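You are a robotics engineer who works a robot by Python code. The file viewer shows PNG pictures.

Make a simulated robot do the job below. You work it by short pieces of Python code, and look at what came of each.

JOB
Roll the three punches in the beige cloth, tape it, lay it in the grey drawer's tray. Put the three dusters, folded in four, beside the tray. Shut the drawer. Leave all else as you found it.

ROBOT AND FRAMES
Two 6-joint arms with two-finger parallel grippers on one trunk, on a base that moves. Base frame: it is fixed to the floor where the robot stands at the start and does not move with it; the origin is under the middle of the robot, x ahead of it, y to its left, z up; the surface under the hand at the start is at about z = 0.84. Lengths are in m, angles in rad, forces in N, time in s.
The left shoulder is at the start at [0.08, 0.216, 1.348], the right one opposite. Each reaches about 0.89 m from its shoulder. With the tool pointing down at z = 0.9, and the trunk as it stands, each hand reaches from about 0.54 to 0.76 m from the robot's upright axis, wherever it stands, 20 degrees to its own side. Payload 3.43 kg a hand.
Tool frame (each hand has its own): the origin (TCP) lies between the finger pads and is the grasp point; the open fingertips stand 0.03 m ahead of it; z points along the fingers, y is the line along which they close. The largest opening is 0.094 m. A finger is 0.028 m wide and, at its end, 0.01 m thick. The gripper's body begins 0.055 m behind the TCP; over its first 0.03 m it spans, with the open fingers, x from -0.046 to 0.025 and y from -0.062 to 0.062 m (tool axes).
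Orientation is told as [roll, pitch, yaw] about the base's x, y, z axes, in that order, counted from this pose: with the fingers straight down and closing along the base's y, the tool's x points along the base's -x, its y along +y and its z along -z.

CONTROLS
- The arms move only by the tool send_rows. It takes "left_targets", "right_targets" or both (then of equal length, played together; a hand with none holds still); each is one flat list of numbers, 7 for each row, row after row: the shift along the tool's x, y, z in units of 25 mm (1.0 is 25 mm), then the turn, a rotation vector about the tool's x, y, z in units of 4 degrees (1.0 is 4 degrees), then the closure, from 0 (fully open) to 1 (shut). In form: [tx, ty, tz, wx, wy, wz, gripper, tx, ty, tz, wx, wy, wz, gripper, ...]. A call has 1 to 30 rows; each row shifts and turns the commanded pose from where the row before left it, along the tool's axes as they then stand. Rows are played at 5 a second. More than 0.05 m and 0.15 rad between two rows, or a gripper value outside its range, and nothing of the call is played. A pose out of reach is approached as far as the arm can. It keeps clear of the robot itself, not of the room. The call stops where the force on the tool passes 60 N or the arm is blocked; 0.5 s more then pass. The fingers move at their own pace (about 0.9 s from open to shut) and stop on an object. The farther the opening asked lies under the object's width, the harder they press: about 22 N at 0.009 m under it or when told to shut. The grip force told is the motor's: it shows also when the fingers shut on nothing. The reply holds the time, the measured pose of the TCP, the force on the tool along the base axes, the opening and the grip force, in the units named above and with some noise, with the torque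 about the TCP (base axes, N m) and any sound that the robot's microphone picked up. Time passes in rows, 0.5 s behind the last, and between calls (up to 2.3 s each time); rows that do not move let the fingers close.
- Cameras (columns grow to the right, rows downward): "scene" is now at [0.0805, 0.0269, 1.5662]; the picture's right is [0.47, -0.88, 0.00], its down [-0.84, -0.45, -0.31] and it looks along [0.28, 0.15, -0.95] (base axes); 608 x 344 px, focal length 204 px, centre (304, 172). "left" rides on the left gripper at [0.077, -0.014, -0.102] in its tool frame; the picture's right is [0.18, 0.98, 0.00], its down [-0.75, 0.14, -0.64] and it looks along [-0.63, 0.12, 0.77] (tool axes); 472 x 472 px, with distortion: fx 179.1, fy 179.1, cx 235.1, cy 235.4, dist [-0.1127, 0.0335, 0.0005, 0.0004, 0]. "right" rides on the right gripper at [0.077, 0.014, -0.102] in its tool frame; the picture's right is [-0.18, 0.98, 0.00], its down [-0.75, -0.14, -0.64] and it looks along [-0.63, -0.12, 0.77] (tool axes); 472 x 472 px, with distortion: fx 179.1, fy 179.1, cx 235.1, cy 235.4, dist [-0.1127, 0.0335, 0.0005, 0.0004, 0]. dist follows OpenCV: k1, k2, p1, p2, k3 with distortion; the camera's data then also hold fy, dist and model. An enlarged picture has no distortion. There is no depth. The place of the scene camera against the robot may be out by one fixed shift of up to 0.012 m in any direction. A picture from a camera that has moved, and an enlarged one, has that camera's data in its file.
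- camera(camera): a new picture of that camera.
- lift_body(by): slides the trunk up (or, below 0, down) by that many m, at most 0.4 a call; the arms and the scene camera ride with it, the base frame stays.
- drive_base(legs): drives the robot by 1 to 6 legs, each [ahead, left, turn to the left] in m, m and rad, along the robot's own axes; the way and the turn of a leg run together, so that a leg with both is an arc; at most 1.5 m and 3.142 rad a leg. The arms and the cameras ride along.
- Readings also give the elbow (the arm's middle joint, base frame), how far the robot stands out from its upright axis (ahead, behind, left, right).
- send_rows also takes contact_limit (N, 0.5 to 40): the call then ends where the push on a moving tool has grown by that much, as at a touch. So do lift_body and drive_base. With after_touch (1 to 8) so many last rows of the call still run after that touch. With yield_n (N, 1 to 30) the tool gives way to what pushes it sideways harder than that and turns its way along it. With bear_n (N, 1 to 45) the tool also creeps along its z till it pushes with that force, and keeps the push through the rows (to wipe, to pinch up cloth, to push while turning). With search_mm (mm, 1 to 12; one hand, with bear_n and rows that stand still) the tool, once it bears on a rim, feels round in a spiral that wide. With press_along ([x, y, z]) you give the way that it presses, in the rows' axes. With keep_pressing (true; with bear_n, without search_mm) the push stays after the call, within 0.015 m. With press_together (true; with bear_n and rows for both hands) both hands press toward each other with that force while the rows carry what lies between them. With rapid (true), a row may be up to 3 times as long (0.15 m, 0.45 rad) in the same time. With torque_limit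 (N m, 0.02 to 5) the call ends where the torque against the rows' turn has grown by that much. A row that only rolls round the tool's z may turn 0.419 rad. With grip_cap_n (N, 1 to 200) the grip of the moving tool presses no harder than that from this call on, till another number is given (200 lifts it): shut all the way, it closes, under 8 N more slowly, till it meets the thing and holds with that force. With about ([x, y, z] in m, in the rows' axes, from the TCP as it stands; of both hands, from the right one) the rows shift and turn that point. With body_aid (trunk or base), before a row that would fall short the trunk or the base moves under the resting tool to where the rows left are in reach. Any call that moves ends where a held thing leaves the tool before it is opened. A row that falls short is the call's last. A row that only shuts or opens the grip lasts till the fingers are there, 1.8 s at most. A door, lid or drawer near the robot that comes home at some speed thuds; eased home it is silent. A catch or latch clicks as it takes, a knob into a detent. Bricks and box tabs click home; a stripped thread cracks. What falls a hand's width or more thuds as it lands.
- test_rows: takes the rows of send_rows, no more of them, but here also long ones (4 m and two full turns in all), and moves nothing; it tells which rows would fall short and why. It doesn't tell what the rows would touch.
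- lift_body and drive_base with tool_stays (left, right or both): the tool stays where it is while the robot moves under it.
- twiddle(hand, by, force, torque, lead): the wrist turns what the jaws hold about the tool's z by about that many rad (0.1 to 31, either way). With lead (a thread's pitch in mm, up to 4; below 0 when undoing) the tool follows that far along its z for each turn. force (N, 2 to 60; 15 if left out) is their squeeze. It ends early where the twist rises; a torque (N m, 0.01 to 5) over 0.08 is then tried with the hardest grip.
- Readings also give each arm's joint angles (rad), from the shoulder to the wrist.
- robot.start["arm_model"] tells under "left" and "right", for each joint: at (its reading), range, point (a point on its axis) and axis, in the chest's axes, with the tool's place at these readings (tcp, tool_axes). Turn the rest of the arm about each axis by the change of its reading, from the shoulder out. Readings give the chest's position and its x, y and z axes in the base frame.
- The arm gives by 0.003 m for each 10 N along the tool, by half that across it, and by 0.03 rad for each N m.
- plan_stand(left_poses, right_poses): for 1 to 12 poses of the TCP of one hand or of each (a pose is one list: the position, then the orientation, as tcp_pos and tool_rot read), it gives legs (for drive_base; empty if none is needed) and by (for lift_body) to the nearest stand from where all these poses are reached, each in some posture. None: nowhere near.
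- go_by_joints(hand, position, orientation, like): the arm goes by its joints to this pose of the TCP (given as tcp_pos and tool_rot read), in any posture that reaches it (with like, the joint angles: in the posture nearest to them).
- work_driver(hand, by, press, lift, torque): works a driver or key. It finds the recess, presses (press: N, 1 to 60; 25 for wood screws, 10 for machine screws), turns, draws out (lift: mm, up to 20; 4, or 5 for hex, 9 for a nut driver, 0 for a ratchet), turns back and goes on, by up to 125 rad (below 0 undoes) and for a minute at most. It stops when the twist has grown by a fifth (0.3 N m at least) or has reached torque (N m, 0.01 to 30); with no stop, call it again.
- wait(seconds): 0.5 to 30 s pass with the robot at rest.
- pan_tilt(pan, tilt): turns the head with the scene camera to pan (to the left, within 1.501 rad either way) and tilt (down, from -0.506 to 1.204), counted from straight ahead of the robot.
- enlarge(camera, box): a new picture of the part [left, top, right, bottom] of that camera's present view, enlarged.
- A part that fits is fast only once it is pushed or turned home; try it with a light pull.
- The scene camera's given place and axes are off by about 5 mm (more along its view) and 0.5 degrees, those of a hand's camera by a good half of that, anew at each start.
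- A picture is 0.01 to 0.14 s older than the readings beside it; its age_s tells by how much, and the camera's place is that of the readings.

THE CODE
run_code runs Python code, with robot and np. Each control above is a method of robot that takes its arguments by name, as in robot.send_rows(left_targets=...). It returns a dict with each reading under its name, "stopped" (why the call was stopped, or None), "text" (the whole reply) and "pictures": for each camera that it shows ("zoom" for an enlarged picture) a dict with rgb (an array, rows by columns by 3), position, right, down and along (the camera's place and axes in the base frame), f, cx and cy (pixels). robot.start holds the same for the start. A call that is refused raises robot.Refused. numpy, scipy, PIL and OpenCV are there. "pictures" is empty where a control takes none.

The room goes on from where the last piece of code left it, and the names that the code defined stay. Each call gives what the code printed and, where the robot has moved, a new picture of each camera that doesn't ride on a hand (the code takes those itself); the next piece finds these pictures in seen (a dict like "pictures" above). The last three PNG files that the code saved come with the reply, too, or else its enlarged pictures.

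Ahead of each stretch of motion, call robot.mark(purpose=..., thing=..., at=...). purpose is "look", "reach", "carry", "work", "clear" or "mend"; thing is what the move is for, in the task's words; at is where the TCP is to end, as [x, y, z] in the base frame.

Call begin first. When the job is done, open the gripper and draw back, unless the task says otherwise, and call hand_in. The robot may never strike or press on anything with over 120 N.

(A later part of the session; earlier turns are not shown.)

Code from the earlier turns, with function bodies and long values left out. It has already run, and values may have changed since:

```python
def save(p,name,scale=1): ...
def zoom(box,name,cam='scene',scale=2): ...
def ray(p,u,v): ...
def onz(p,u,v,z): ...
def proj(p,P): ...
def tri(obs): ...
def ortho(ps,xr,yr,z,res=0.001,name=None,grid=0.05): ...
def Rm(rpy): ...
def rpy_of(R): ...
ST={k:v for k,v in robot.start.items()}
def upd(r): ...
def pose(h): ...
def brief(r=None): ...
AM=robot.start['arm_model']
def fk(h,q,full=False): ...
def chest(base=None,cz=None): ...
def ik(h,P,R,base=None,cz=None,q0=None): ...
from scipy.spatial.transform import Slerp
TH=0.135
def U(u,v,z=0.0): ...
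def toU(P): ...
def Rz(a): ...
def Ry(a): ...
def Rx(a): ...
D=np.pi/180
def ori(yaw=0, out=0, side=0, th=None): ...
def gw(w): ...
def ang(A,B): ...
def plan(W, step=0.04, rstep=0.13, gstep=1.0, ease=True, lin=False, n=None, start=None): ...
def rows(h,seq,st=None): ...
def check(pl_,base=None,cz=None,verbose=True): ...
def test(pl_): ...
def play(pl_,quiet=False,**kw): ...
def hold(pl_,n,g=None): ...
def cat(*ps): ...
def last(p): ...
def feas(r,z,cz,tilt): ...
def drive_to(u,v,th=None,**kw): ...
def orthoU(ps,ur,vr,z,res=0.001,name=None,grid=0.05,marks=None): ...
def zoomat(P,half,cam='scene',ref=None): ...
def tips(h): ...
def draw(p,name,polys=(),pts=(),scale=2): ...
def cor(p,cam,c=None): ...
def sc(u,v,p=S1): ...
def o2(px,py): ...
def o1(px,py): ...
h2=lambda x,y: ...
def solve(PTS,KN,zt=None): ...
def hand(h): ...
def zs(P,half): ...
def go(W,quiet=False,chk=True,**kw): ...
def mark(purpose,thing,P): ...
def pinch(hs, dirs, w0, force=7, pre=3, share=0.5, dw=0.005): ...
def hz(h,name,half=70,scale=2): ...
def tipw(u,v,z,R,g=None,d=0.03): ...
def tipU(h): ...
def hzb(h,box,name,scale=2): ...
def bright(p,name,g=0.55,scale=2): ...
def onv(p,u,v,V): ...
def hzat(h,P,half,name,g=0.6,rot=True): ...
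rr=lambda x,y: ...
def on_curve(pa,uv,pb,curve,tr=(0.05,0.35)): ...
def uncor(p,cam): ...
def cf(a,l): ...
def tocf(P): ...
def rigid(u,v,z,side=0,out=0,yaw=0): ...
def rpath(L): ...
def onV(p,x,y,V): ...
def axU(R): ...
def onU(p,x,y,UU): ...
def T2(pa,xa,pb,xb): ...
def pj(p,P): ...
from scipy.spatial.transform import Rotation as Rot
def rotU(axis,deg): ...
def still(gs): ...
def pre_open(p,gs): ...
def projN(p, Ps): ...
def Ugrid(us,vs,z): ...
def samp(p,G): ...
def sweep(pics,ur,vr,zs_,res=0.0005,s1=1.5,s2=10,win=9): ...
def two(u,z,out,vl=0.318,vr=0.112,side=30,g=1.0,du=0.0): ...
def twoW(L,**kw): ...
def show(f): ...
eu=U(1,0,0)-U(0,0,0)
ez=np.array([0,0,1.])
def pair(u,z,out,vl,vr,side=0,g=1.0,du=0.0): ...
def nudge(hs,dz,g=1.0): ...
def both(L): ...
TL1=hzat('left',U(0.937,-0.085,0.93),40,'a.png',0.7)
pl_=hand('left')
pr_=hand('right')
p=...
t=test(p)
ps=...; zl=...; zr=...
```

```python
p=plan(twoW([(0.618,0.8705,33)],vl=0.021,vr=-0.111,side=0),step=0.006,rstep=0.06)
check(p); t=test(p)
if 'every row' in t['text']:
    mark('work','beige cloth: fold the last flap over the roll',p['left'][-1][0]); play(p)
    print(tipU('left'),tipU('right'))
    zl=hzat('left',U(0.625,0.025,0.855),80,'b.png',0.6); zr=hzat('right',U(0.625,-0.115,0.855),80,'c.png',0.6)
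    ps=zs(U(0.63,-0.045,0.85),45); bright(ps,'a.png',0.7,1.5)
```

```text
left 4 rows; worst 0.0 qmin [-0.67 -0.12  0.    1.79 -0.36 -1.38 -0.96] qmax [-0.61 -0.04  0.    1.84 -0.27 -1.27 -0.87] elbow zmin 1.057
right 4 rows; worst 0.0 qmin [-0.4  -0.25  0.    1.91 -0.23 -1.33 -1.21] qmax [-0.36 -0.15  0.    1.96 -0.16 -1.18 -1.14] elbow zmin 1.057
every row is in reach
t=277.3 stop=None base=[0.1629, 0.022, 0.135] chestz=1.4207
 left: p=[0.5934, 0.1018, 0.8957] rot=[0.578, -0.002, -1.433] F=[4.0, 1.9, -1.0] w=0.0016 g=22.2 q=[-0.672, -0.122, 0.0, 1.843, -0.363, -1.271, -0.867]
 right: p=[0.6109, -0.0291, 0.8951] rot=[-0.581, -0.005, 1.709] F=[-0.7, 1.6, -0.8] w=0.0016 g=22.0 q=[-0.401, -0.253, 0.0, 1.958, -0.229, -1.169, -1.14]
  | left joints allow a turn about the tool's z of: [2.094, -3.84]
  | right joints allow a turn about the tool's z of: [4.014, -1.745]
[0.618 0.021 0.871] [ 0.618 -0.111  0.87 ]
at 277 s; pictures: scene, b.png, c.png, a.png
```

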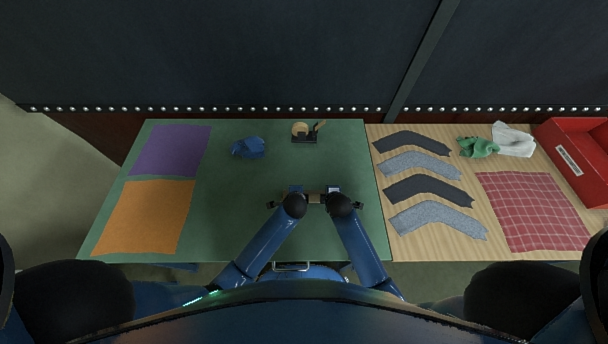

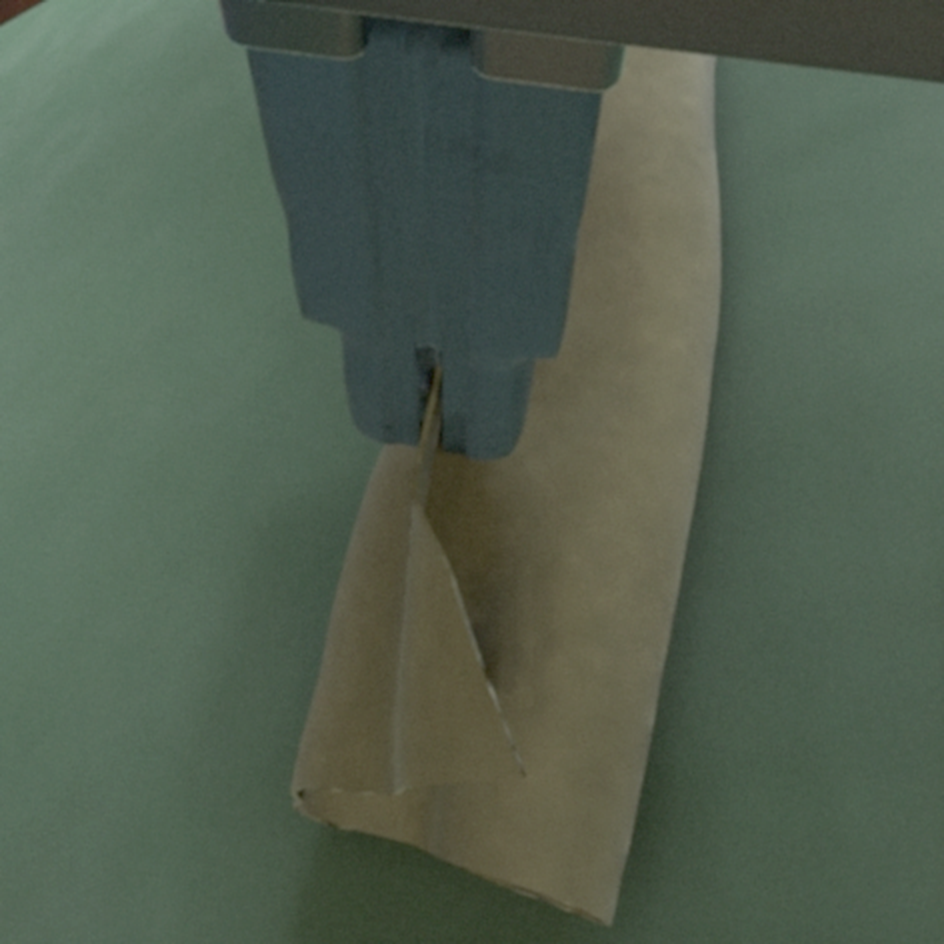

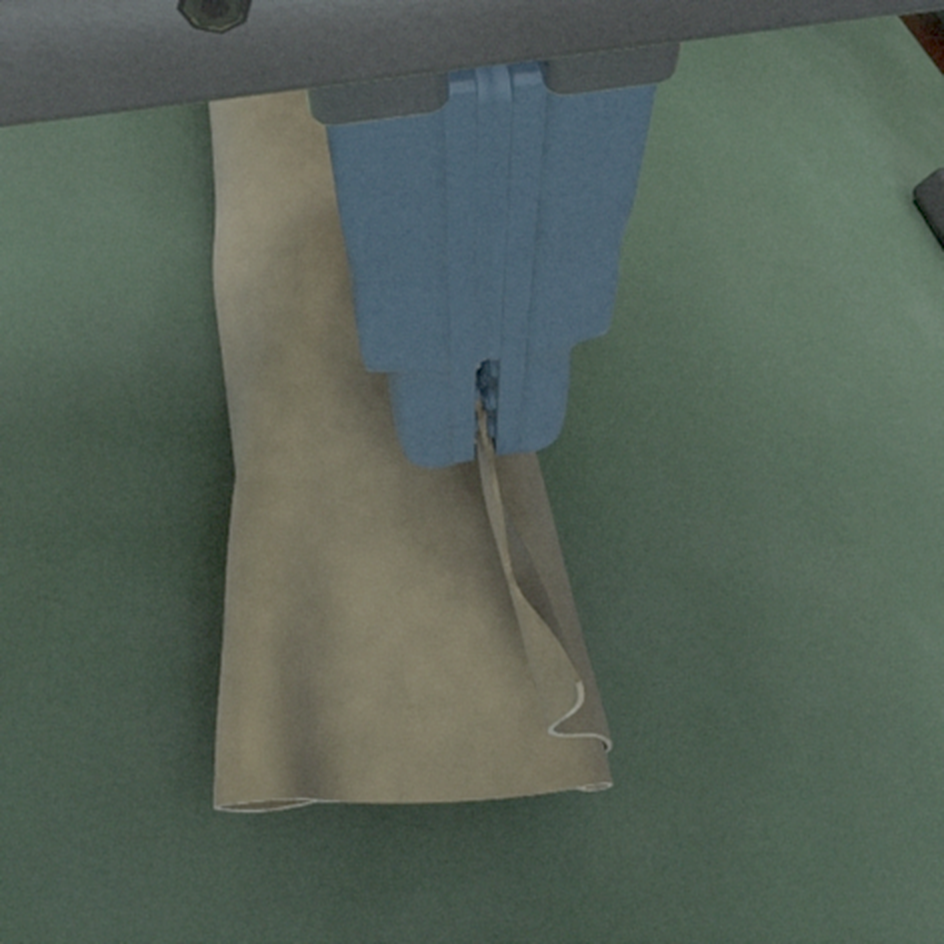

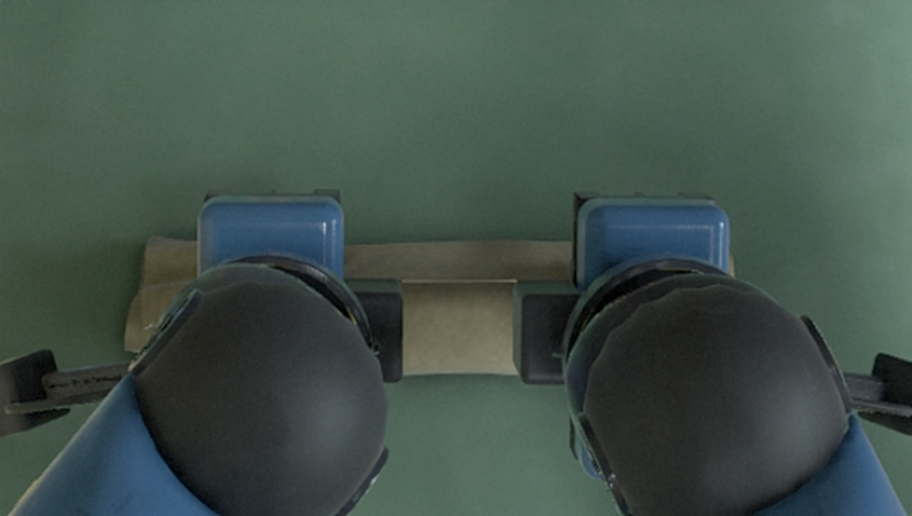

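```python
print(ST['stands out'], ST.get('trunk travel'), [k for k in ST.keys()])
print(AM['right']['range'])
d0=-(U(0,-0.0305,0.039)); d0/=np.linalg.norm(d0); n0=np.cross(d0,eu); print(toU(d0),toU(n0))
Tend=U(0.930,-0.1045,0.963)
def tapeR(alpha,sgn,d=d0,w=eu):
    z=np.cos(alpha*D)*d+np.sin(alpha*D)*w; y=sgn*np.cross(d,w); x=np.cross(y,z); return np.array([x,y,z]).T
b=ST['robot x, y, heading']
for cz in (1.42,1.35,1.28):
  for al in (0,5,10,15,20,25,30):
    o=[]
    for sgn in (1,-1):
        R=tapeR(al,sgn); P=Tend+d0*0.016-R[:,2]*0.03
        q0=np.array([0,0.9,0,0.6,0,-1.6,0 if sgn<0 else -2.5])
        q,e,el=ik('right',P,R,None,cz,q0); o.append((round(e,4),q.round(2).tolist()))
    print(cz,al,o)
print(toU(tapeR(10,1).T).round(2))
```

```text
[0.46, 0.4, 0.35, 0.37] None ['stopped', 'text', 't', 'left_tcp_pos', 'left_tool_rot', 'left_force', 'left_moment', 'left_width', 'left_gripper_force', 'left_joint angles', 'left_elbow', 'right_tcp_pos', 'right_tool_rot', 'right_force', 'right_moment', 'right_width', 'right_gripper_force', 'right_joint angles', 'right_elbow', 'trunk travel left (down, up)', 'robot x, y, heading', 'stands out', 'chest position', 'chest axes', 'head pan, tilt', 'pictures', 'arm_model', "right joints allow a turn about the tool's z of", 'stopped in row 9 (right hand)', 'left_mean force', 'right_mean force', "left joints allow a turn about the tool's z of", 'stopped in row 6 (left hand)', 'stopped in row 7 (right hand)']
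[[-1.8675, 1.8675], [-1.15192, 2.16421], [0.0, 0.0], [0.03491, 2.56563], [-2.86234, 2.86234], [-2.00713, 2.00713], [-3.00197, 3.00197]]
[ 0.     0.616 -0.788] [ 0.    -0.788 -0.616]
1.42 0 [(0.063, [-0.01, 0.92, 0.0, 0.55, 0.56, -1.33, -3.0]), (0.0426, [0.02, 1.06, 0.0, 0.22, 0.67, -1.22, -0.2])]
1.42 5 [(0.0532, [-0.01, 0.89, 0.0, 0.61, 0.56, -1.3, -3.0]), (0.0295, [0.03, 1.05, 0.0, 0.22, 0.69, -1.17, -0.21])]
1.42 10 [(0.0443, [-0.01, 0.84, 0.0, 0.68, 0.56, -1.26, -3.0]), (0.0167, [0.03, 1.04, 0.0, 0.22, 0.72, -1.12, -0.22])]
1.42 15 [(0.0366, [-0.01, 0.79, 0.0, 0.76, 0.57, -1.22, -3.0]), (0.0043, [0.03, 1.03, 0.0, 0.22, 0.75, -1.07, -0.25])]
1.42 20 [(0.03, [-0.01, 0.74, 0.0, 0.84, 0.57, -1.17, -3.0]), (0.0, [0.02, 0.85, 0.0, 0.56, 0.71, -1.12, -0.13])]
1.42 25 [(0.0243, [-0.02, 0.68, 0.0, 0.91, 0.57, -1.12, -3.0]), (0.0, [0.02, 0.74, 0.0, 0.75, 0.69, -1.09, -0.07])]
1.42 30 [(0.0195, [-0.02, 0.62, 0.0, 0.98, 0.57, -1.05, -3.0]), (0.0, [0.01, 0.66, 0.0, 0.88, 0.68, -1.03, -0.03])]
1.35 0 [(0.0441, [0.01, 0.99, 0.0, 0.6, 0.6, -1.49, -3.0]), (0.0249, [0.03, 1.16, 0.0, 0.22, 0.66, -1.35, -0.14])]
1.35 5 [(0.0343, [0.01, 0.95, 0.0, 0.68, 0.6, -1.46, -3.0]), (0.0113, [0.03, 1.15, 0.0, 0.22, 0.68, -1.31, -0.15])]
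1.35 10 [(0.0257, [0.01, 0.89, 0.0, 0.77, 0.61, -1.43, -3.0]), (0.0, [0.03, 1.06, 0.0, 0.4, 0.68, -1.33, -0.1])]
1.35 15 [(0.0182, [0.01, 0.83, 0.0, 0.86, 0.61, -1.39, -3.0]), (0.0, [0.03, 0.9, 0.0, 0.71, 0.66, -1.36, 0.0])]
1.35 20 [(0.012, [0.01, 0.77, 0.0, 0.96, 0.61, -1.34, -3.0]), (0.0, [0.02, 0.8, 0.0, 0.89, 0.65, -1.33, 0.05])]
1.35 25 [(0.0067, [0.01, 0.71, 0.0, 1.05, 0.61, -1.28, -3.0]), (0.0, [0.02, 0.72, 0.0, 1.01, 0.63, -1.28, 0.09])]
1.35 30 [(0.0023, [0.0, 0.65, 0.0, 1.12, 0.6, -1.21, -3.0]), (0.0, [0.01, 0.65, 0.0, 1.11, 0.61, -1.21, 0.12])]
1.28 0 [(0.0278, [0.02, 1.08, 0.0, 0.62, 0.63, -1.61, -3.0]), (0.0122, [0.03, 1.26, 0.0, 0.22, 0.66, -1.47, -0.08])]
1.28 5 [(0.0177, [0.02, 1.03, 0.0, 0.71, 0.64, -1.59, -3.0]), (0.0, [0.03, 1.17, 0.0, 0.39, 0.67, -1.5, -0.03])]
1.28 10 [(0.0089, [0.03, 0.97, 0.0, 0.81, 0.64, -1.56, -3.0]), (0.0, [0.03, 1.01, 0.0, 0.73, 0.66, -1.55, 0.07])]
1.28 15 [(0.0013, [0.03, 0.9, 0.0, 0.92, 0.64, -1.53, -3.0]), (0.0, [0.03, 0.91, 0.0, 0.91, 0.65, -1.53, 0.13])]
1.28 20 [(0.0, [0.02, 0.83, 0.0, 1.05, 0.63, -1.49, -2.97]), (0.0, [0.02, 0.83, 0.0, 1.05, 0.63, -1.49, 0.17])]
1.28 25 [(0.0, [0.02, 0.76, 0.0, 1.17, 0.61, -1.43, -2.94]), (0.0, [0.02, 0.76, 0.0, 1.17, 0.61, -1.43, 0.2])]
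1.28 30 [(0.0, [0.01, 0.69, 0.0, 1.26, 0.58, -1.37, -2.91]), (0.0, [0.01, 0.69, 0.0, 1.26, 0.58, -1.37, 0.23])]
[[ 0.98 -0.11  0.14]
 [ 0.   -0.79 -0.62]
 [ 0.17  0.61 -0.78]]
at 277 s; pictures: none, as the robot has not moved
```

```python
go_=gw(0.010)
L=[(0.616,0.870,33,{'du':0.002}),(0.614,0.870,33,{'du':0.002,'g':go_}),(0.606,0.868,26,{'du':0.001,'g':go_}),(0.596,0.8665,17,{'g':go_}),(0.586,0.868,12,{'g':go_}),(0.581,0.885,12,{'g':go_}),(0.583,0.915,12,{'g':go_})]
W=twoW(L,vl=0.021,vr=-0.111,side=0)
p1={h:W[h][:2] for h in W}
p=cat(p1,plan({h:W[h][2:] for h in W},step=0.014,rstep=0.12,start=last(p1)))
check(p); t=test(p)
if 'every row' in t['text']:
    mark('clear','beige cloth: lay the edge down and let go',p['left'][-1][0]); play(p)
    print(tipU('left'),tipU('right'))
    zl=hzat('left',U(0.615,-0.01,0.855),90,'b.png',0.6); zr=hzat('right',U(0.615,-0.085,0.855),90,'c.png',0.6)
    ps=zs(U(0.62,-0.045,0.85),45); bright(ps,'a.png',0.7,1.5)
```

```text
left 10 rows; worst 0.0 qmin [-0.67 -0.12  0.    1.82 -0.36 -1.78 -1.02] qmax [-0.59  0.01  0.    1.95 -0.12 -1.27 -0.87] elbow zmin 1.057
right 10 rows; worst 0.0 qmin [-0.41 -0.26  0.    1.94 -0.24 -1.77 -1.25] qmax [-0.35 -0.1   0.    2.07 -0.07 -1.18 -1.13] elbow zmin 1.057
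every row is in reach
t=279.6 stop=None base=[0.1629, 0.022, 0.135] chestz=1.4207
 left: p=[0.5678, 0.0989, 0.945] rot=[0.209, 0.004, -1.44] F=[0.9, 1.1, -3.2] w=0.0096 g=0.0 q=[-0.593, 0.009, 0.0, 1.955, -0.122, -1.789, -1.018]
 right: p=[0.5866, -0.0322, 0.945] rot=[-0.206, 0.003, 1.704] F=[-1.1, 1.0, -1.1] w=0.0092 g=0.1 q=[-0.349, -0.098, 0.0, 2.066, -0.075, -1.777, -1.243]
  | left joints allow a turn about the tool's z of: [1.92, -4.014]
  | right joints allow a turn about the tool's z of: [4.189, -1.745]
[0.582 0.022 0.916] [ 0.583 -0.111  0.916]
at 280 s; pictures: scene, b.png, c.png, a.png
```

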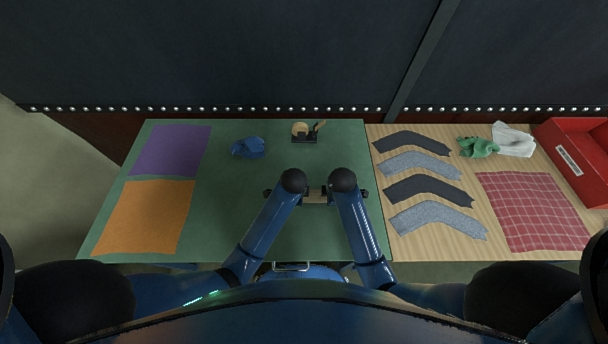

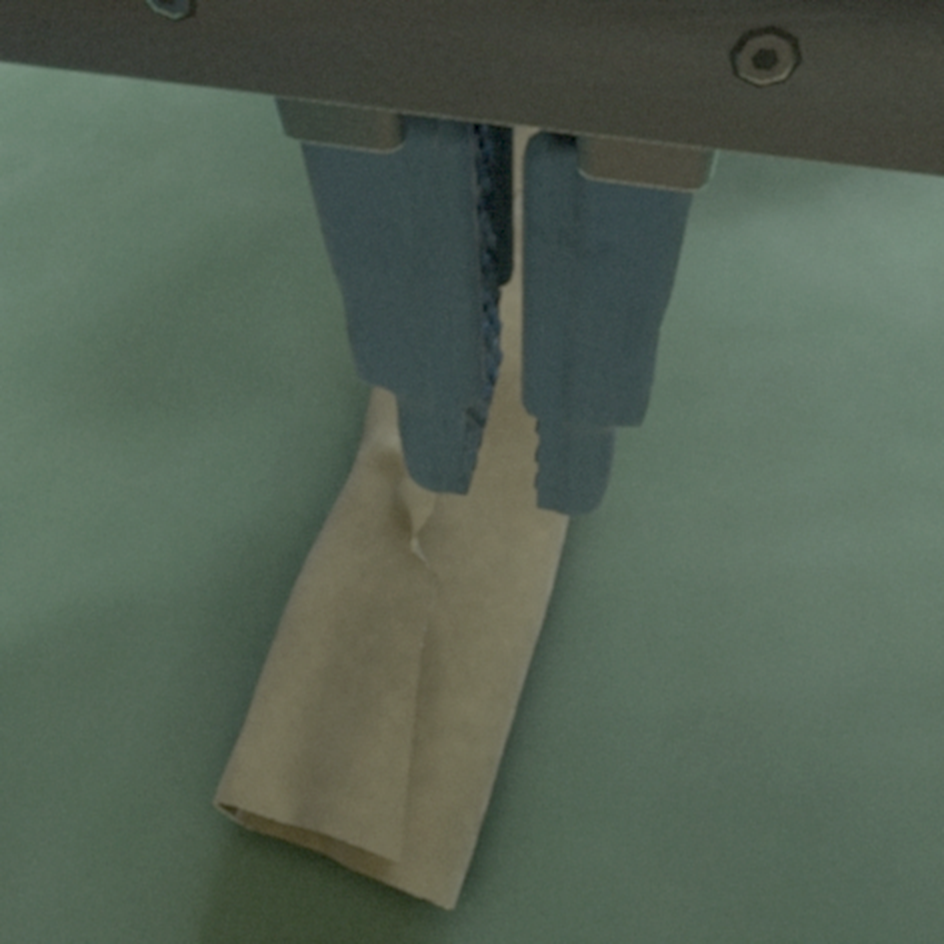

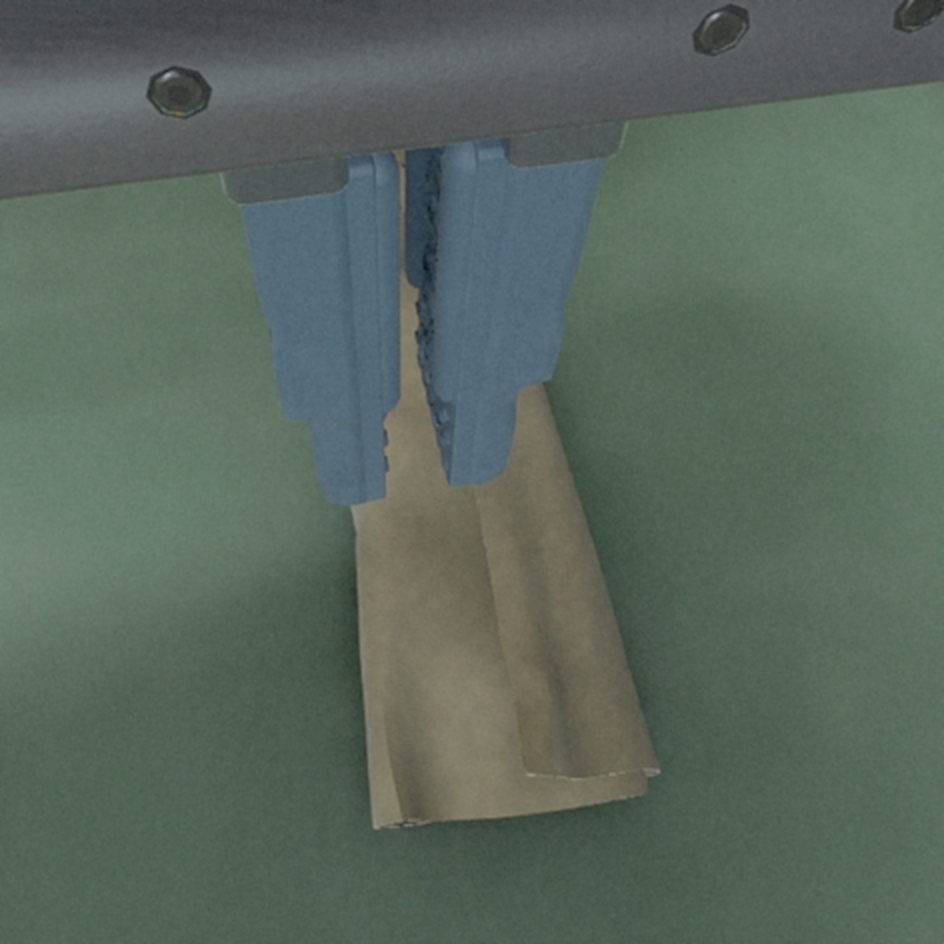

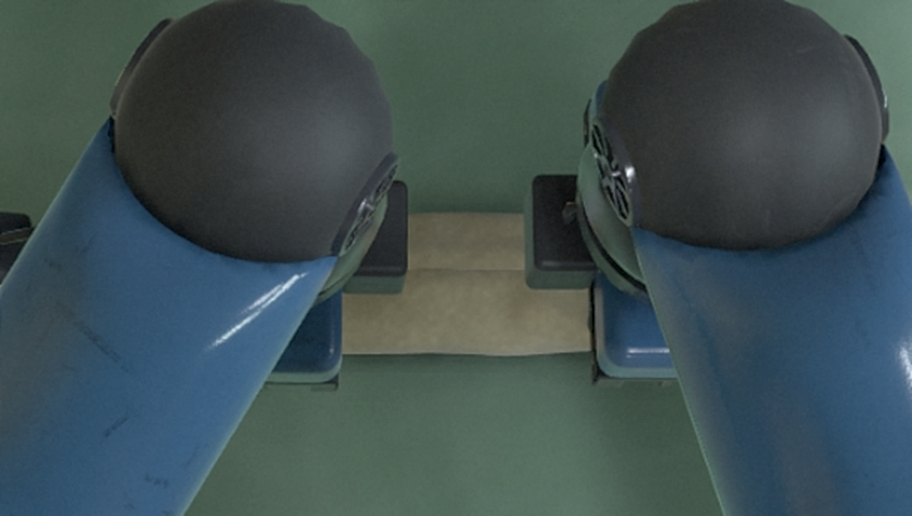

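```python
brief()
for x,y in [(460,212),(460,269),(460,354)]:
    print((x,y),[toU(onz(ps,x/1.5,y/1.5,z))[:2].round(3).tolist() for z in (0.842,0.85,0.858,0.868)])
RT=tapeR(20,-1); gT=gw(0.026)
Pt=Tend-RT[:,2]*0.018      # fingertip centre short of the strip's end
Rr=pose('right')[1]
Rmid=Slerp([0,1],Rot.from_matrix([Rr,RT]))(0.6).as_matrix()
W={'right':[tipw(0.76,-0.14,0.985,Rmid,gT),(Pt-RT[:,2]*0.06,RT,gT),(Pt-RT[:,2]*0.03,RT,gT)],
   'left':[tipw(0.66,0.045,0.94,ori(-90,5,-12),1.0),tipw(0.715,0.055,0.95,ori(-90,0,-19),1.0),tipw(0.72,0.055,0.95,ori(-90,0,-19),1.0)]}
p=plan(W,step=0.04)
check(p); t=test(p)
if 'every row' in t['text']:
    mark('reach','tape strip',p['right'][-1][0]); play(p)
    print(tipU('left'),tipU('right'))
    TL2=hzat('left',U(0.93,-0.10,0.955),45,'a.png',0.7)
    TR2=hzat('right',U(0.93,-0.10,0.955),80,'b.png',0.7,rot=False)
    ps=zs(U(0.62,-0.045,0.85),45); bright(ps,'c.png',0.7,1.5)
```

```text
t=279.6 stop=None base=[0.1629, 0.022, 0.135] chestz=1.4207
 left: p=[0.5678, 0.0989, 0.945] rot=[0.209, 0.004, -1.44] F=[0.9, 1.1, -3.2] w=0.0096 g=0.0 q=[-0.593, 0.009, 0.0, 1.955, -0.122, -1.789, -1.018]
 right: p=[0.5866, -0.0322, 0.945] rot=[-0.206, 0.003, 1.704] F=[-1.1, 1.0, -1.1] w=0.0092 g=0.1 q=[-0.349, -0.098, 0.0, 2.066, -0.075, -1.777, -1.243]
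(460, 212) [[0.652, -0.055], [0.649, -0.055], [0.645, -0.054], [0.64, -0.053]]
(460, 269) [[0.626, -0.054], [0.623, -0.054], [0.619, -0.053], [0.615, -0.053]]
(460, 354) [[0.588, -0.053], [0.585, -0.053], [0.582, -0.052], [0.578, -0.052]]
right 16 rows; worst 0.0 qmin [-0.31 -0.06  0.    0.77 -0.04 -1.91 -1.21] qmax [ 0.09  0.79  0.    2.06  0.68 -1.25 -0.02] elbow zmin 1.057
left 16 rows; worst 0.0 qmin [-0.57  0.02  0.    1.53 -0.1  -1.85 -1.29] qmax [-0.17  0.39  0.    1.95  0.34 -1.79 -1.04] elbow zmin 1.059
every row is in reach
t=283.3 stop=None base=[0.1629, 0.0221, 0.135] chestz=1.4208
 left: p=[0.7053, 0.1616, 0.9774] rot=[0.0, -0.333, -1.435] F=[0.2, 1.9, -0.3] w=0.0 g=16.1 q=[-0.175, 0.386, 0.0, 1.529, 0.34, -1.84, -1.292]
 right: p=[0.9235, -0.0082, 0.9993] rot=[0.698, -0.274, -0.091] F=[-3.9, 0.8, -0.5] w=0.0264 g=0.1 q=[0.059, 0.78, 0.0, 0.785, 0.684, -1.251, -0.051]
  | left joints allow a turn about the tool's z of: [1.571, -4.189]
  | right joints allow a turn about the tool's z of: [2.967, -2.967]
[0.721 0.055 0.949] [ 0.924 -0.115  0.977]
at 283 s; pictures: scene, a.png, b.png, c.png
```

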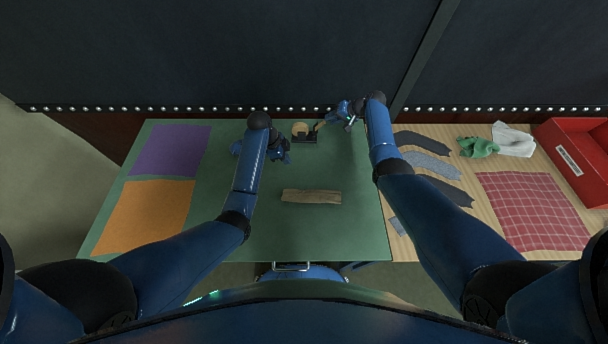

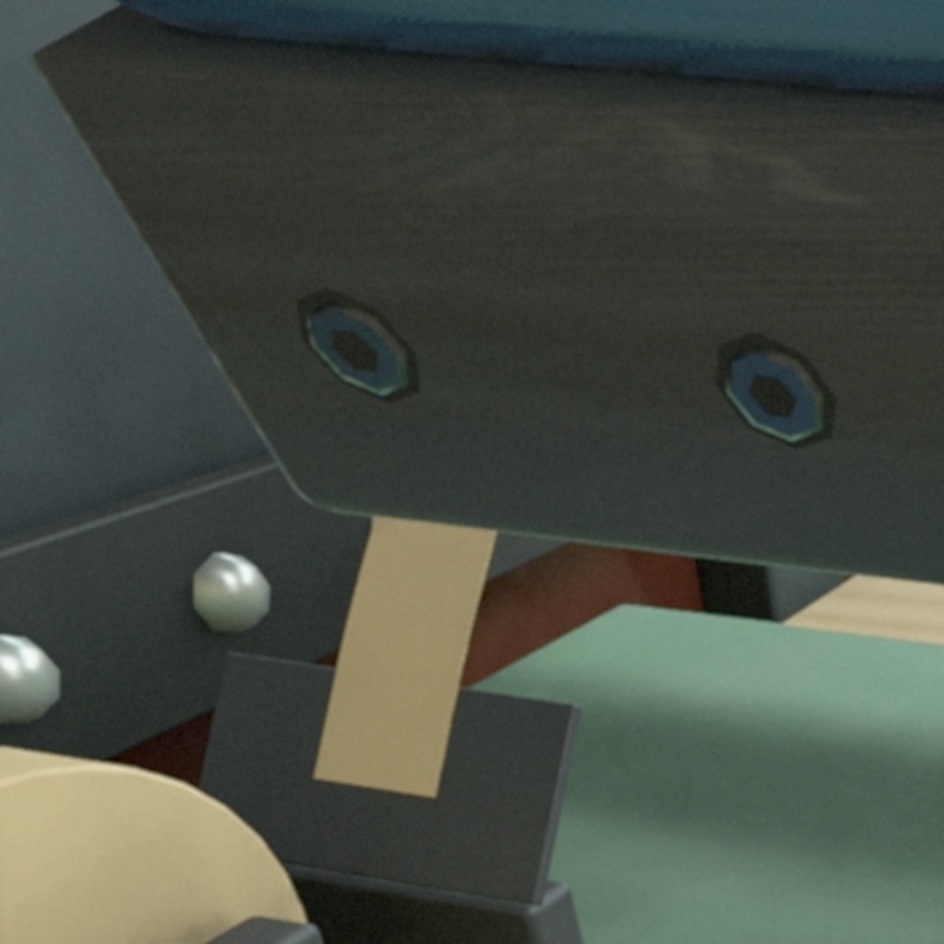

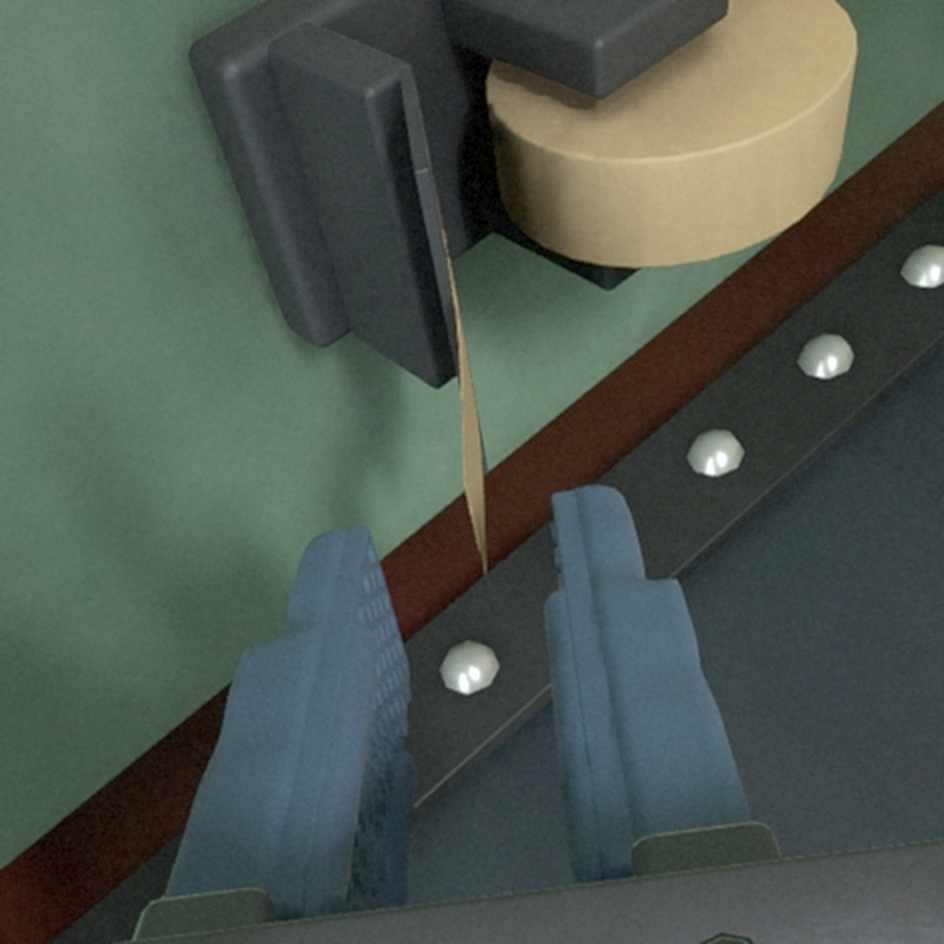

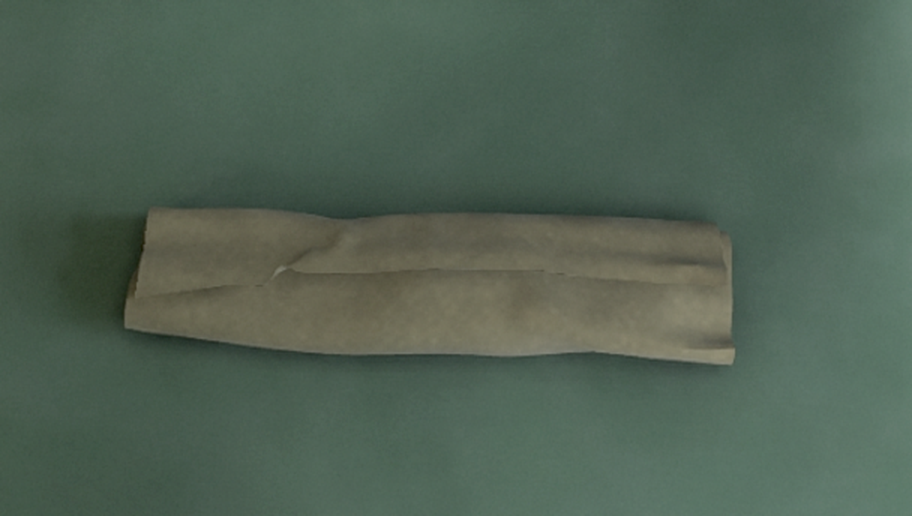

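```python
A,e=tri([(TL1,*rr(452,160)),(TR2,*h2(487,574))]); print('far free',toU(A).round(4),e)
B,e=tri([(TL1,*rr(615,184)),(TR2,*h2(465,495))]); print('near free',toU(B).round(4),e)
Cc,e=tri([(TL1,*rr(685,586)),(TR2,*h2(421,170))]); print('plate near top',toU(Cc).round(4),e)
P,R=pose('right'); M=(A+B)/2; print('end in tool',(R.T@(M-P)).round(4),(R.T@(A-P)).round(4),(R.T@(B-P)).round(4),'plate',(R.T@(Cc-P)).round(4))
for x,y in [(319,678),(485,709)]:
    o,d=ray(TL1,*rr(x,y)); s=((M-o)@n0)/(d@n0); X=o+d*s; print('stuck corner',toU(X).round(4),'len',((X-M)@d0).round(4))
```

```text
far free [ 0.943 -0.106  0.963] [0.0019751707708953693, 0.0019751707708957752]
near free [ 0.92  -0.107  0.963] [0.0009121674066271251, 0.0009121674066266207]
plate near top [ 0.897 -0.075  0.923] [0.0013011356425725496, 0.0013011356425723457]
end in tool [-0.001 -0.002  0.048] [-0.011 -0.002  0.052] [ 0.01  -0.003  0.044] plate [ 0.049 -0.002  0.084]
stuck corner [ 0.946 -0.064  0.908] len 0.0693
stuck corner [ 0.922 -0.064  0.908] len 0.0698
at 283 s; pictures: none, as the robot has not moved
```

```python
Tend=M.copy()
Pg=Tend+d0*0.0175-RT[:,2]*0.03-RT[:,0]*0.002
p=plan({'right':[(Pg,RT,gw(0.02))]},step=0.016)
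p=hold(p,1,{'right':1.0}); p=hold(p,1)
check(p)
mark('reach','tape strip',Pg); play(p)
print(tipU('right'))
TR3=hzat('right',U(0.93,-0.09,0.945),70,'b.png',0.7,rot=False)
ps=zs(U(0.93,-0.09,0.94),25); bright(ps,'c.png',0.7,1.5)
```

```text
right 6 rows; worst 0.0 qmin [ 0.03  0.8   0.    0.49  0.69 -1.22 -0.16] qmax [ 0.05  0.89  0.    0.73  0.73 -1.09 -0.07] elbow zmin 1.195
t=285.2 stop=None base=[0.1629, 0.022, 0.135] chestz=1.4207
 left: p=[0.7055, 0.1615, 0.9771] rot=[0.0, -0.333, -1.435] F=[-0.3, 1.6, -0.4] w=0.0 g=16.1 q=[-0.175, 0.387, 0.0, 1.527, 0.34, -1.838, -1.292]
 right: p=[0.9296, 0.0117, 0.9712] rot=[0.691, -0.274, -0.079] F=[-2.7, -0.7, 0.0] w=0.0016 g=21.6 q=[0.026, 0.88, 0.0, 0.508, 0.719, -1.1, -0.157]
  | right joints allow a turn about the tool's z of: [3.142, -2.793]
[ 0.933 -0.096  0.949]
at 285 s; pictures: scene, b.png, c.png
```

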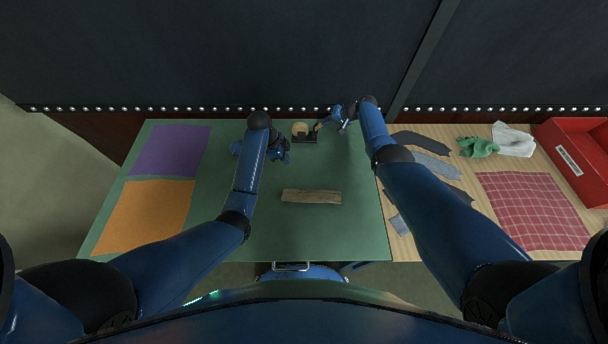

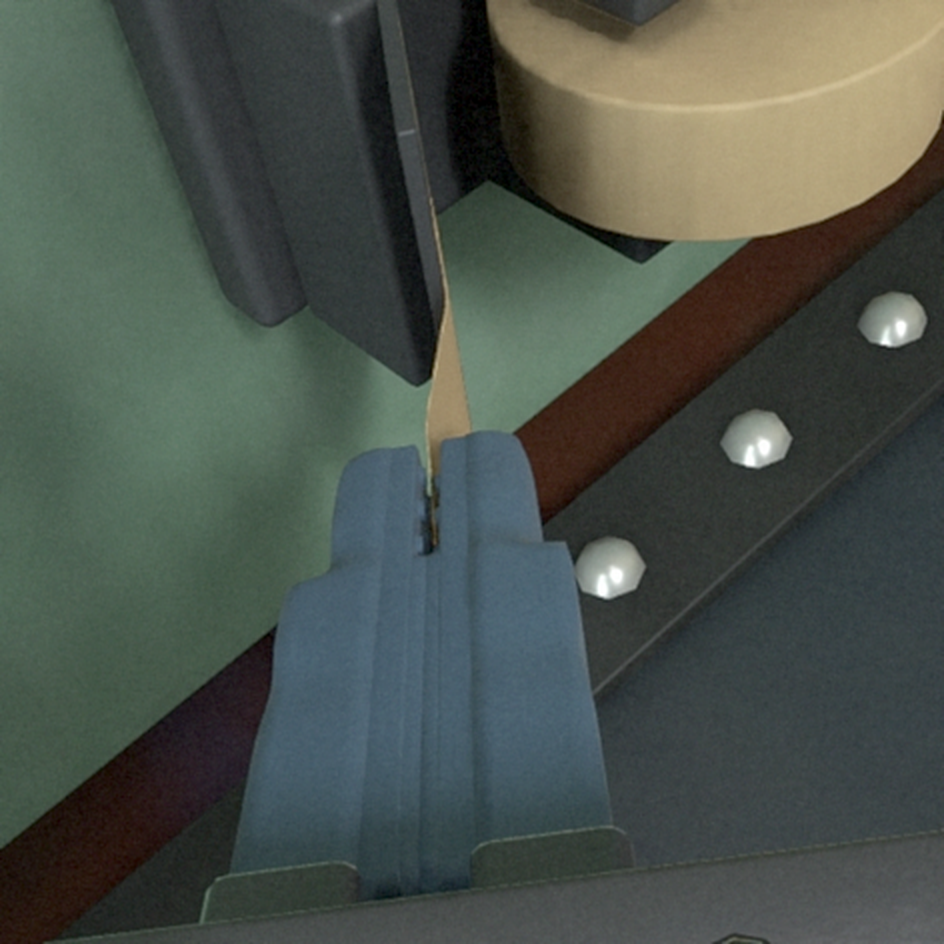

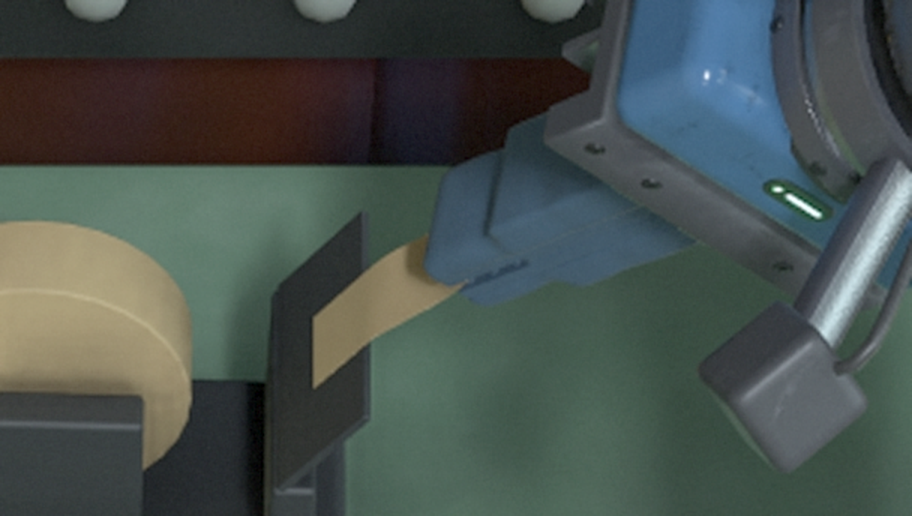

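```python
P,R=pose('right'); T0=P+R[:,2]*0.03
wp=[]
for s,h,a in [(0.002,0.011,9),(0.008,0.021,18),(0.012,0.036,24),(0.006,0.056,24)]:
    Rk=rotU('u',-a)@RT; wp.append((T0+d0*s-n0*h-Rk[:,2]*0.03,Rk,1.0))
print(toU(wp[-1][1][:,2]))
p=plan({'right':wp},step=0.009,rstep=0.08)
check(p); t=test(p)
if 'every row' in t['text']:
    mark('work','tape strip: peel it off the dispenser',p['right'][-1][0]); play(p)
    print(tipU('right'))
    TR3=hzat('right',U(0.93,-0.06,0.95),80,'b.png',0.7,rot=False)
    ps=zs(U(0.93,-0.06,0.94),30); bright(ps,'c.png',0.7,1.5)
    TL3=hzat('left',U(0.93,-0.06,0.94),55,'a.png',0.7)
```

```text
[ 0.342  0.228 -0.912]
right 10 rows; worst 0.0 qmin [-0.19  0.84  0.    0.55  0.17 -1.23 -0.11] qmax [ 0.01  0.87  0.    0.76  0.66 -1.11  0.2 ] elbow zmin 1.206
every row is in reach
t=287.7 stop=None base=[0.1629, 0.022, 0.135] chestz=1.4208
 left: p=[0.7055, 0.1616, 0.9771] rot=[0.0, -0.333, -1.435] F=[-0.4, 1.8, -0.4] w=0.0 g=16.4 q=[-0.173, 0.387, 0.0, 1.527, 0.34, -1.838, -1.292]
 right: p=[0.9214, 0.0694, 1.0061] rot=[0.262, -0.339, 0.045] F=[-0.5, -1.4, 0.0] w=0.0016 g=22.3 q=[-0.185, 0.857, 0.0, 0.773, 0.173, -1.241, 0.204]
  | right joints allow a turn about the tool's z of: [2.793, -3.142]
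[ 0.933 -0.048  0.979]
at 288 s; pictures: scene, b.png, c.png, a.png
```

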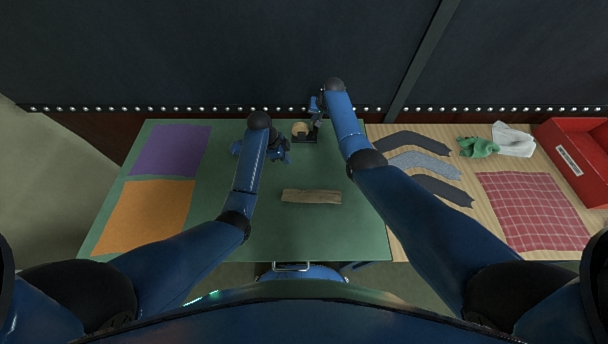

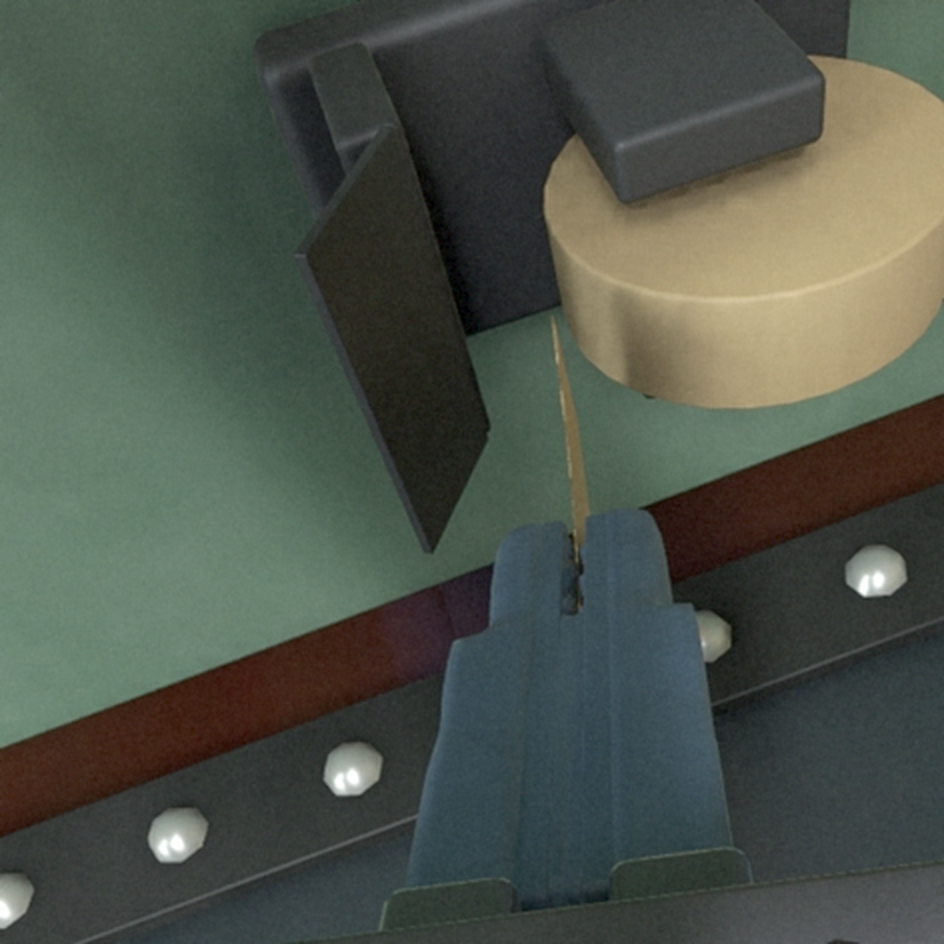

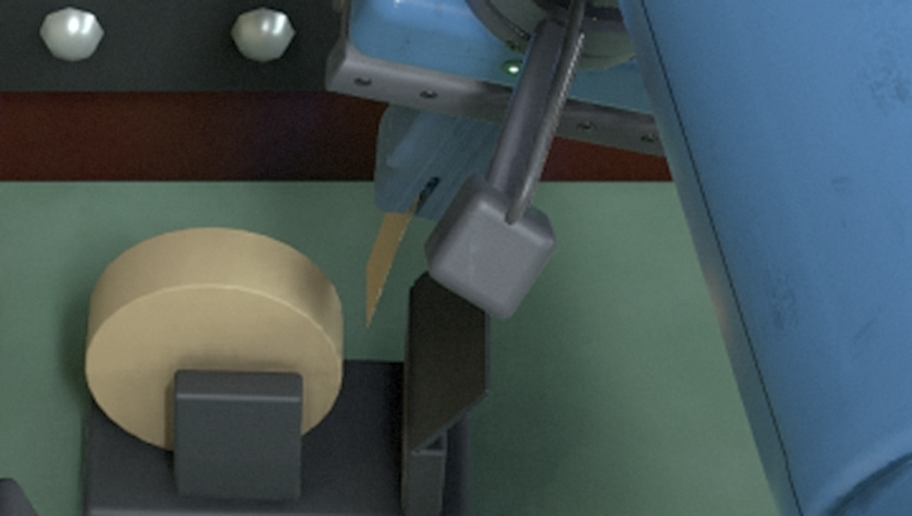

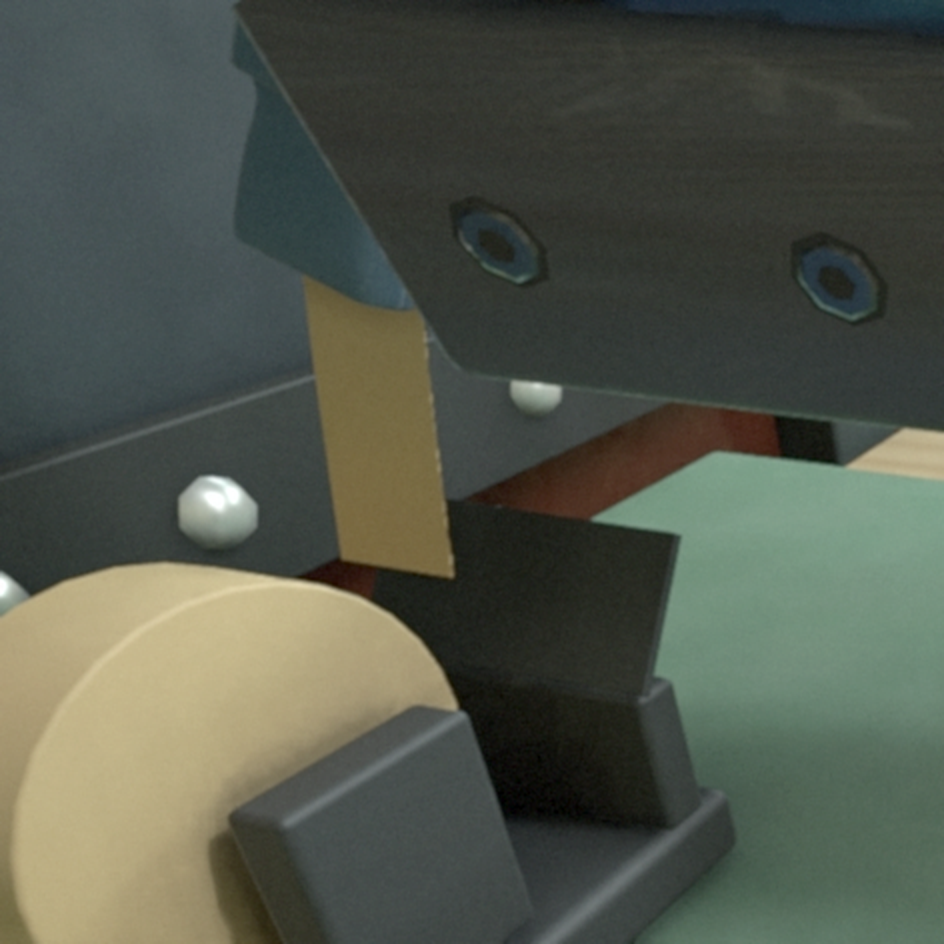

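```python
P,R=pose('right')
def onplane(p,x,y,X0,n):
    o,d=ray(p,x,y); return o+d*((X0-o)@n)/(d@n)
Bn,e=tri([(TL3,*rr(454,578)),(TR3,*h2(553,318))]); print('near corner',(R.T@(Bn-P)).round(4),e)
for x,y in [(454,578),(342,558),(424,312),(304,278)]:
    X=onplane(TL3,*rr(x,y),P,R[:,1]); print((R.T@(X-P)).round(4))
def layR(beta,alpha=20,yaw=0):
    Q=rotU('z',yaw); d=Q@(np.cos(beta*D)*eu-np.sin(beta*D)*ez); n=Q@(-np.sin(beta*D)*eu-np.cos(beta*D)*ez); w=np.cross(n,d)
    z=np.cos(alpha*D)*d+np.sin(alpha*D)*w; y=-n; return np.array([np.cross(y,z),y,z]).T
print(toU(layR(35).T).round(2))
for bu,bv in [(0.165,0),(0.05,0.08),(0.03,0.12),(0.0,0.12)]:
    bb=U(bu,bv); base=[bb[0],bb[1],TH]
    for beta in (33,45):
        Rk=layR(beta); Pk=U(0.592,-0.045,0.872)-Rk[:,2]*0.03
        q,e,el=ik('right',Pk,Rk,base,None,np.array([0,-0.3,0,2.0,0,-1.0,1.5]))
        print((bu,bv),beta,'R',round(e,4),q.round(2),'elbow',toU(el).round(2),'wrist',toU(Pk-Rk[:,2]*0.25).round(2))
    for yw,o_,s_ in [(-90,0,0),(-90,0,-20),(-180,0,-10)]:
        Rk=ori(yw,o_,s_); Pk=U(0.635,-0.045,0.862)-Rk[:,2]*0.03
        q,e,el=ik('left',Pk,Rk,base,None,None)
        print('   L',(yw,o_,s_),round(e,4),q.round(2),'elbow',toU(el).round(2),'wrist',toU(Pk-Rk[:,2]*0.25).round(2))
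```

```text
near corner [ 0.03  -0.004  0.076] [0.0008304388871557784, 0.0008304388871559619]
[0.032 0.    0.074]
[0.009 0.    0.082]
[0.015 0.    0.028]
[-0.009  0.     0.033]
[[ 0.28  0.94 -0.2 ]
 [ 0.57  0.    0.82]
 [ 0.77 -0.34 -0.54]]
(0.165, 0) 33 R 0.0 [-1.   -0.14  0.    1.62 -1.04 -1.39  2.92] elbow [ 0.24 -0.23  1.06] wrist [0.37 0.05 1.02]
(0.165, 0) 45 R 0.0 [-0.92 -0.11  0.    1.71 -0.83 -1.46  2.68] elbow [ 0.24 -0.22  1.06] wrist [0.41 0.05 1.06]
   L (-90, 0, 0) 0.0 [-0.59  0.32  0.    1.39  0.   -1.71 -0.98] elbow [0.37 0.13 1.09] wrist [ 0.64 -0.05  1.14]
   L (-90, 0, -20) 0.0 [-0.43  0.21  0.    1.51  0.32 -1.56 -1.12] elbow [0.34 0.17 1.07] wrist [0.64 0.05 1.13]
   L (-180, 0, -10) 0.0 [-0.51  0.26  0.    1.47  0.15 -1.64 -2.61] elbow [0.36 0.15 1.08] wrist [0.63 0.   1.14]
(0.05, 0.08) 33 R 0.0 [-0.55 -0.07  0.    1.55 -0.99 -1.01  2.66] elbow [ 0.14 -0.13  1.06] wrist [0.37 0.05 1.02]
(0.05, 0.08) 45 R 0.0 [-0.51 -0.01  0.    1.61 -0.75 -1.16  2.38] elbow [ 0.16 -0.12  1.06] wrist [0.41 0.05 1.06]
   L (-90, 0, 0) 0.0046 [-0.59  0.98  0.    0.22  0.   -1.18 -0.98] elbow [0.4  0.12 1.25] wrist [ 0.64 -0.05  1.14]
   L (-90, 0, -20) 0.0 [-0.48  0.69  0.    0.73  0.32 -1.28 -1.17] elbow [0.36 0.18 1.17] wrist [0.64 0.05 1.13]
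   L (-180, 0, -10) 0.0 [-0.54  0.79  0.    0.58  0.16 -1.29 -2.64] elbow [0.37 0.15 1.19] wrist [0.63 0.   1.14]
(0.03, 0.12) 33 R 0.0 [-0.42 -0.07  0.    1.55 -0.94 -0.9   2.57] elbow [ 0.12 -0.09  1.06] wrist [0.37 0.05 1.02]
(0.03, 0.12) 45 R 0.0 [-0.38 -0.01  0.    1.6  -0.7  -1.08  2.27] elbow [ 0.14 -0.08  1.06] wrist [0.41 0.05 1.06]
   L (-90, 0, 0) 0.0308 [-0.63  0.99  0.    0.22  0.   -1.11 -0.94] elbow [0.37 0.15 1.25] wrist [ 0.64 -0.05  1.14]
   L (-90, 0, -20) 0.0071 [-0.52  0.96  0.    0.22  0.35 -1.   -1.21] elbow [0.38 0.18 1.24] wrist [0.64 0.05 1.13]
   L (-180, 0, -10) 0.017 [-0.58  0.98  0.    0.22  0.16 -1.05 -2.63] elbow [0.38 0.16 1.25] wrist [0.63 0.   1.14]
(0.0, 0.12) 33 R 0.0 [-0.38  0.01  0.    1.47 -0.93 -0.86  2.55] elbow [ 0.12 -0.08  1.06] wrist [0.37 0.05 1.02]
(0.0, 0.12) 45 R 0.0 [-0.35  0.07  0.    1.51 -0.69 -1.05  2.26] elbow [ 0.14 -0.07  1.06] wrist [0.41 0.05 1.06]
   L (-90, 0, 0) 0.0474 [-0.6   1.    0.    0.22  0.   -1.07 -0.97] elbow [0.35 0.15 1.26] wrist [ 0.64 -0.05  1.14]
   L (-90, 0, -20) 0.0251 [-0.5   0.96  0.    0.22  0.35 -0.96 -1.23] elbow [0.36 0.18 1.24] wrist [0.64 0.05 1.13]
   L (-180, 0, -10) 0.0344 [-0.55  0.99  0.    0.22  0.16 -1.01 -2.65] elbow [0.35 0.17 1.25] wrist [0.63 0.   1.14]
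at 288 s; pictures: none, as the robot has not moved
```

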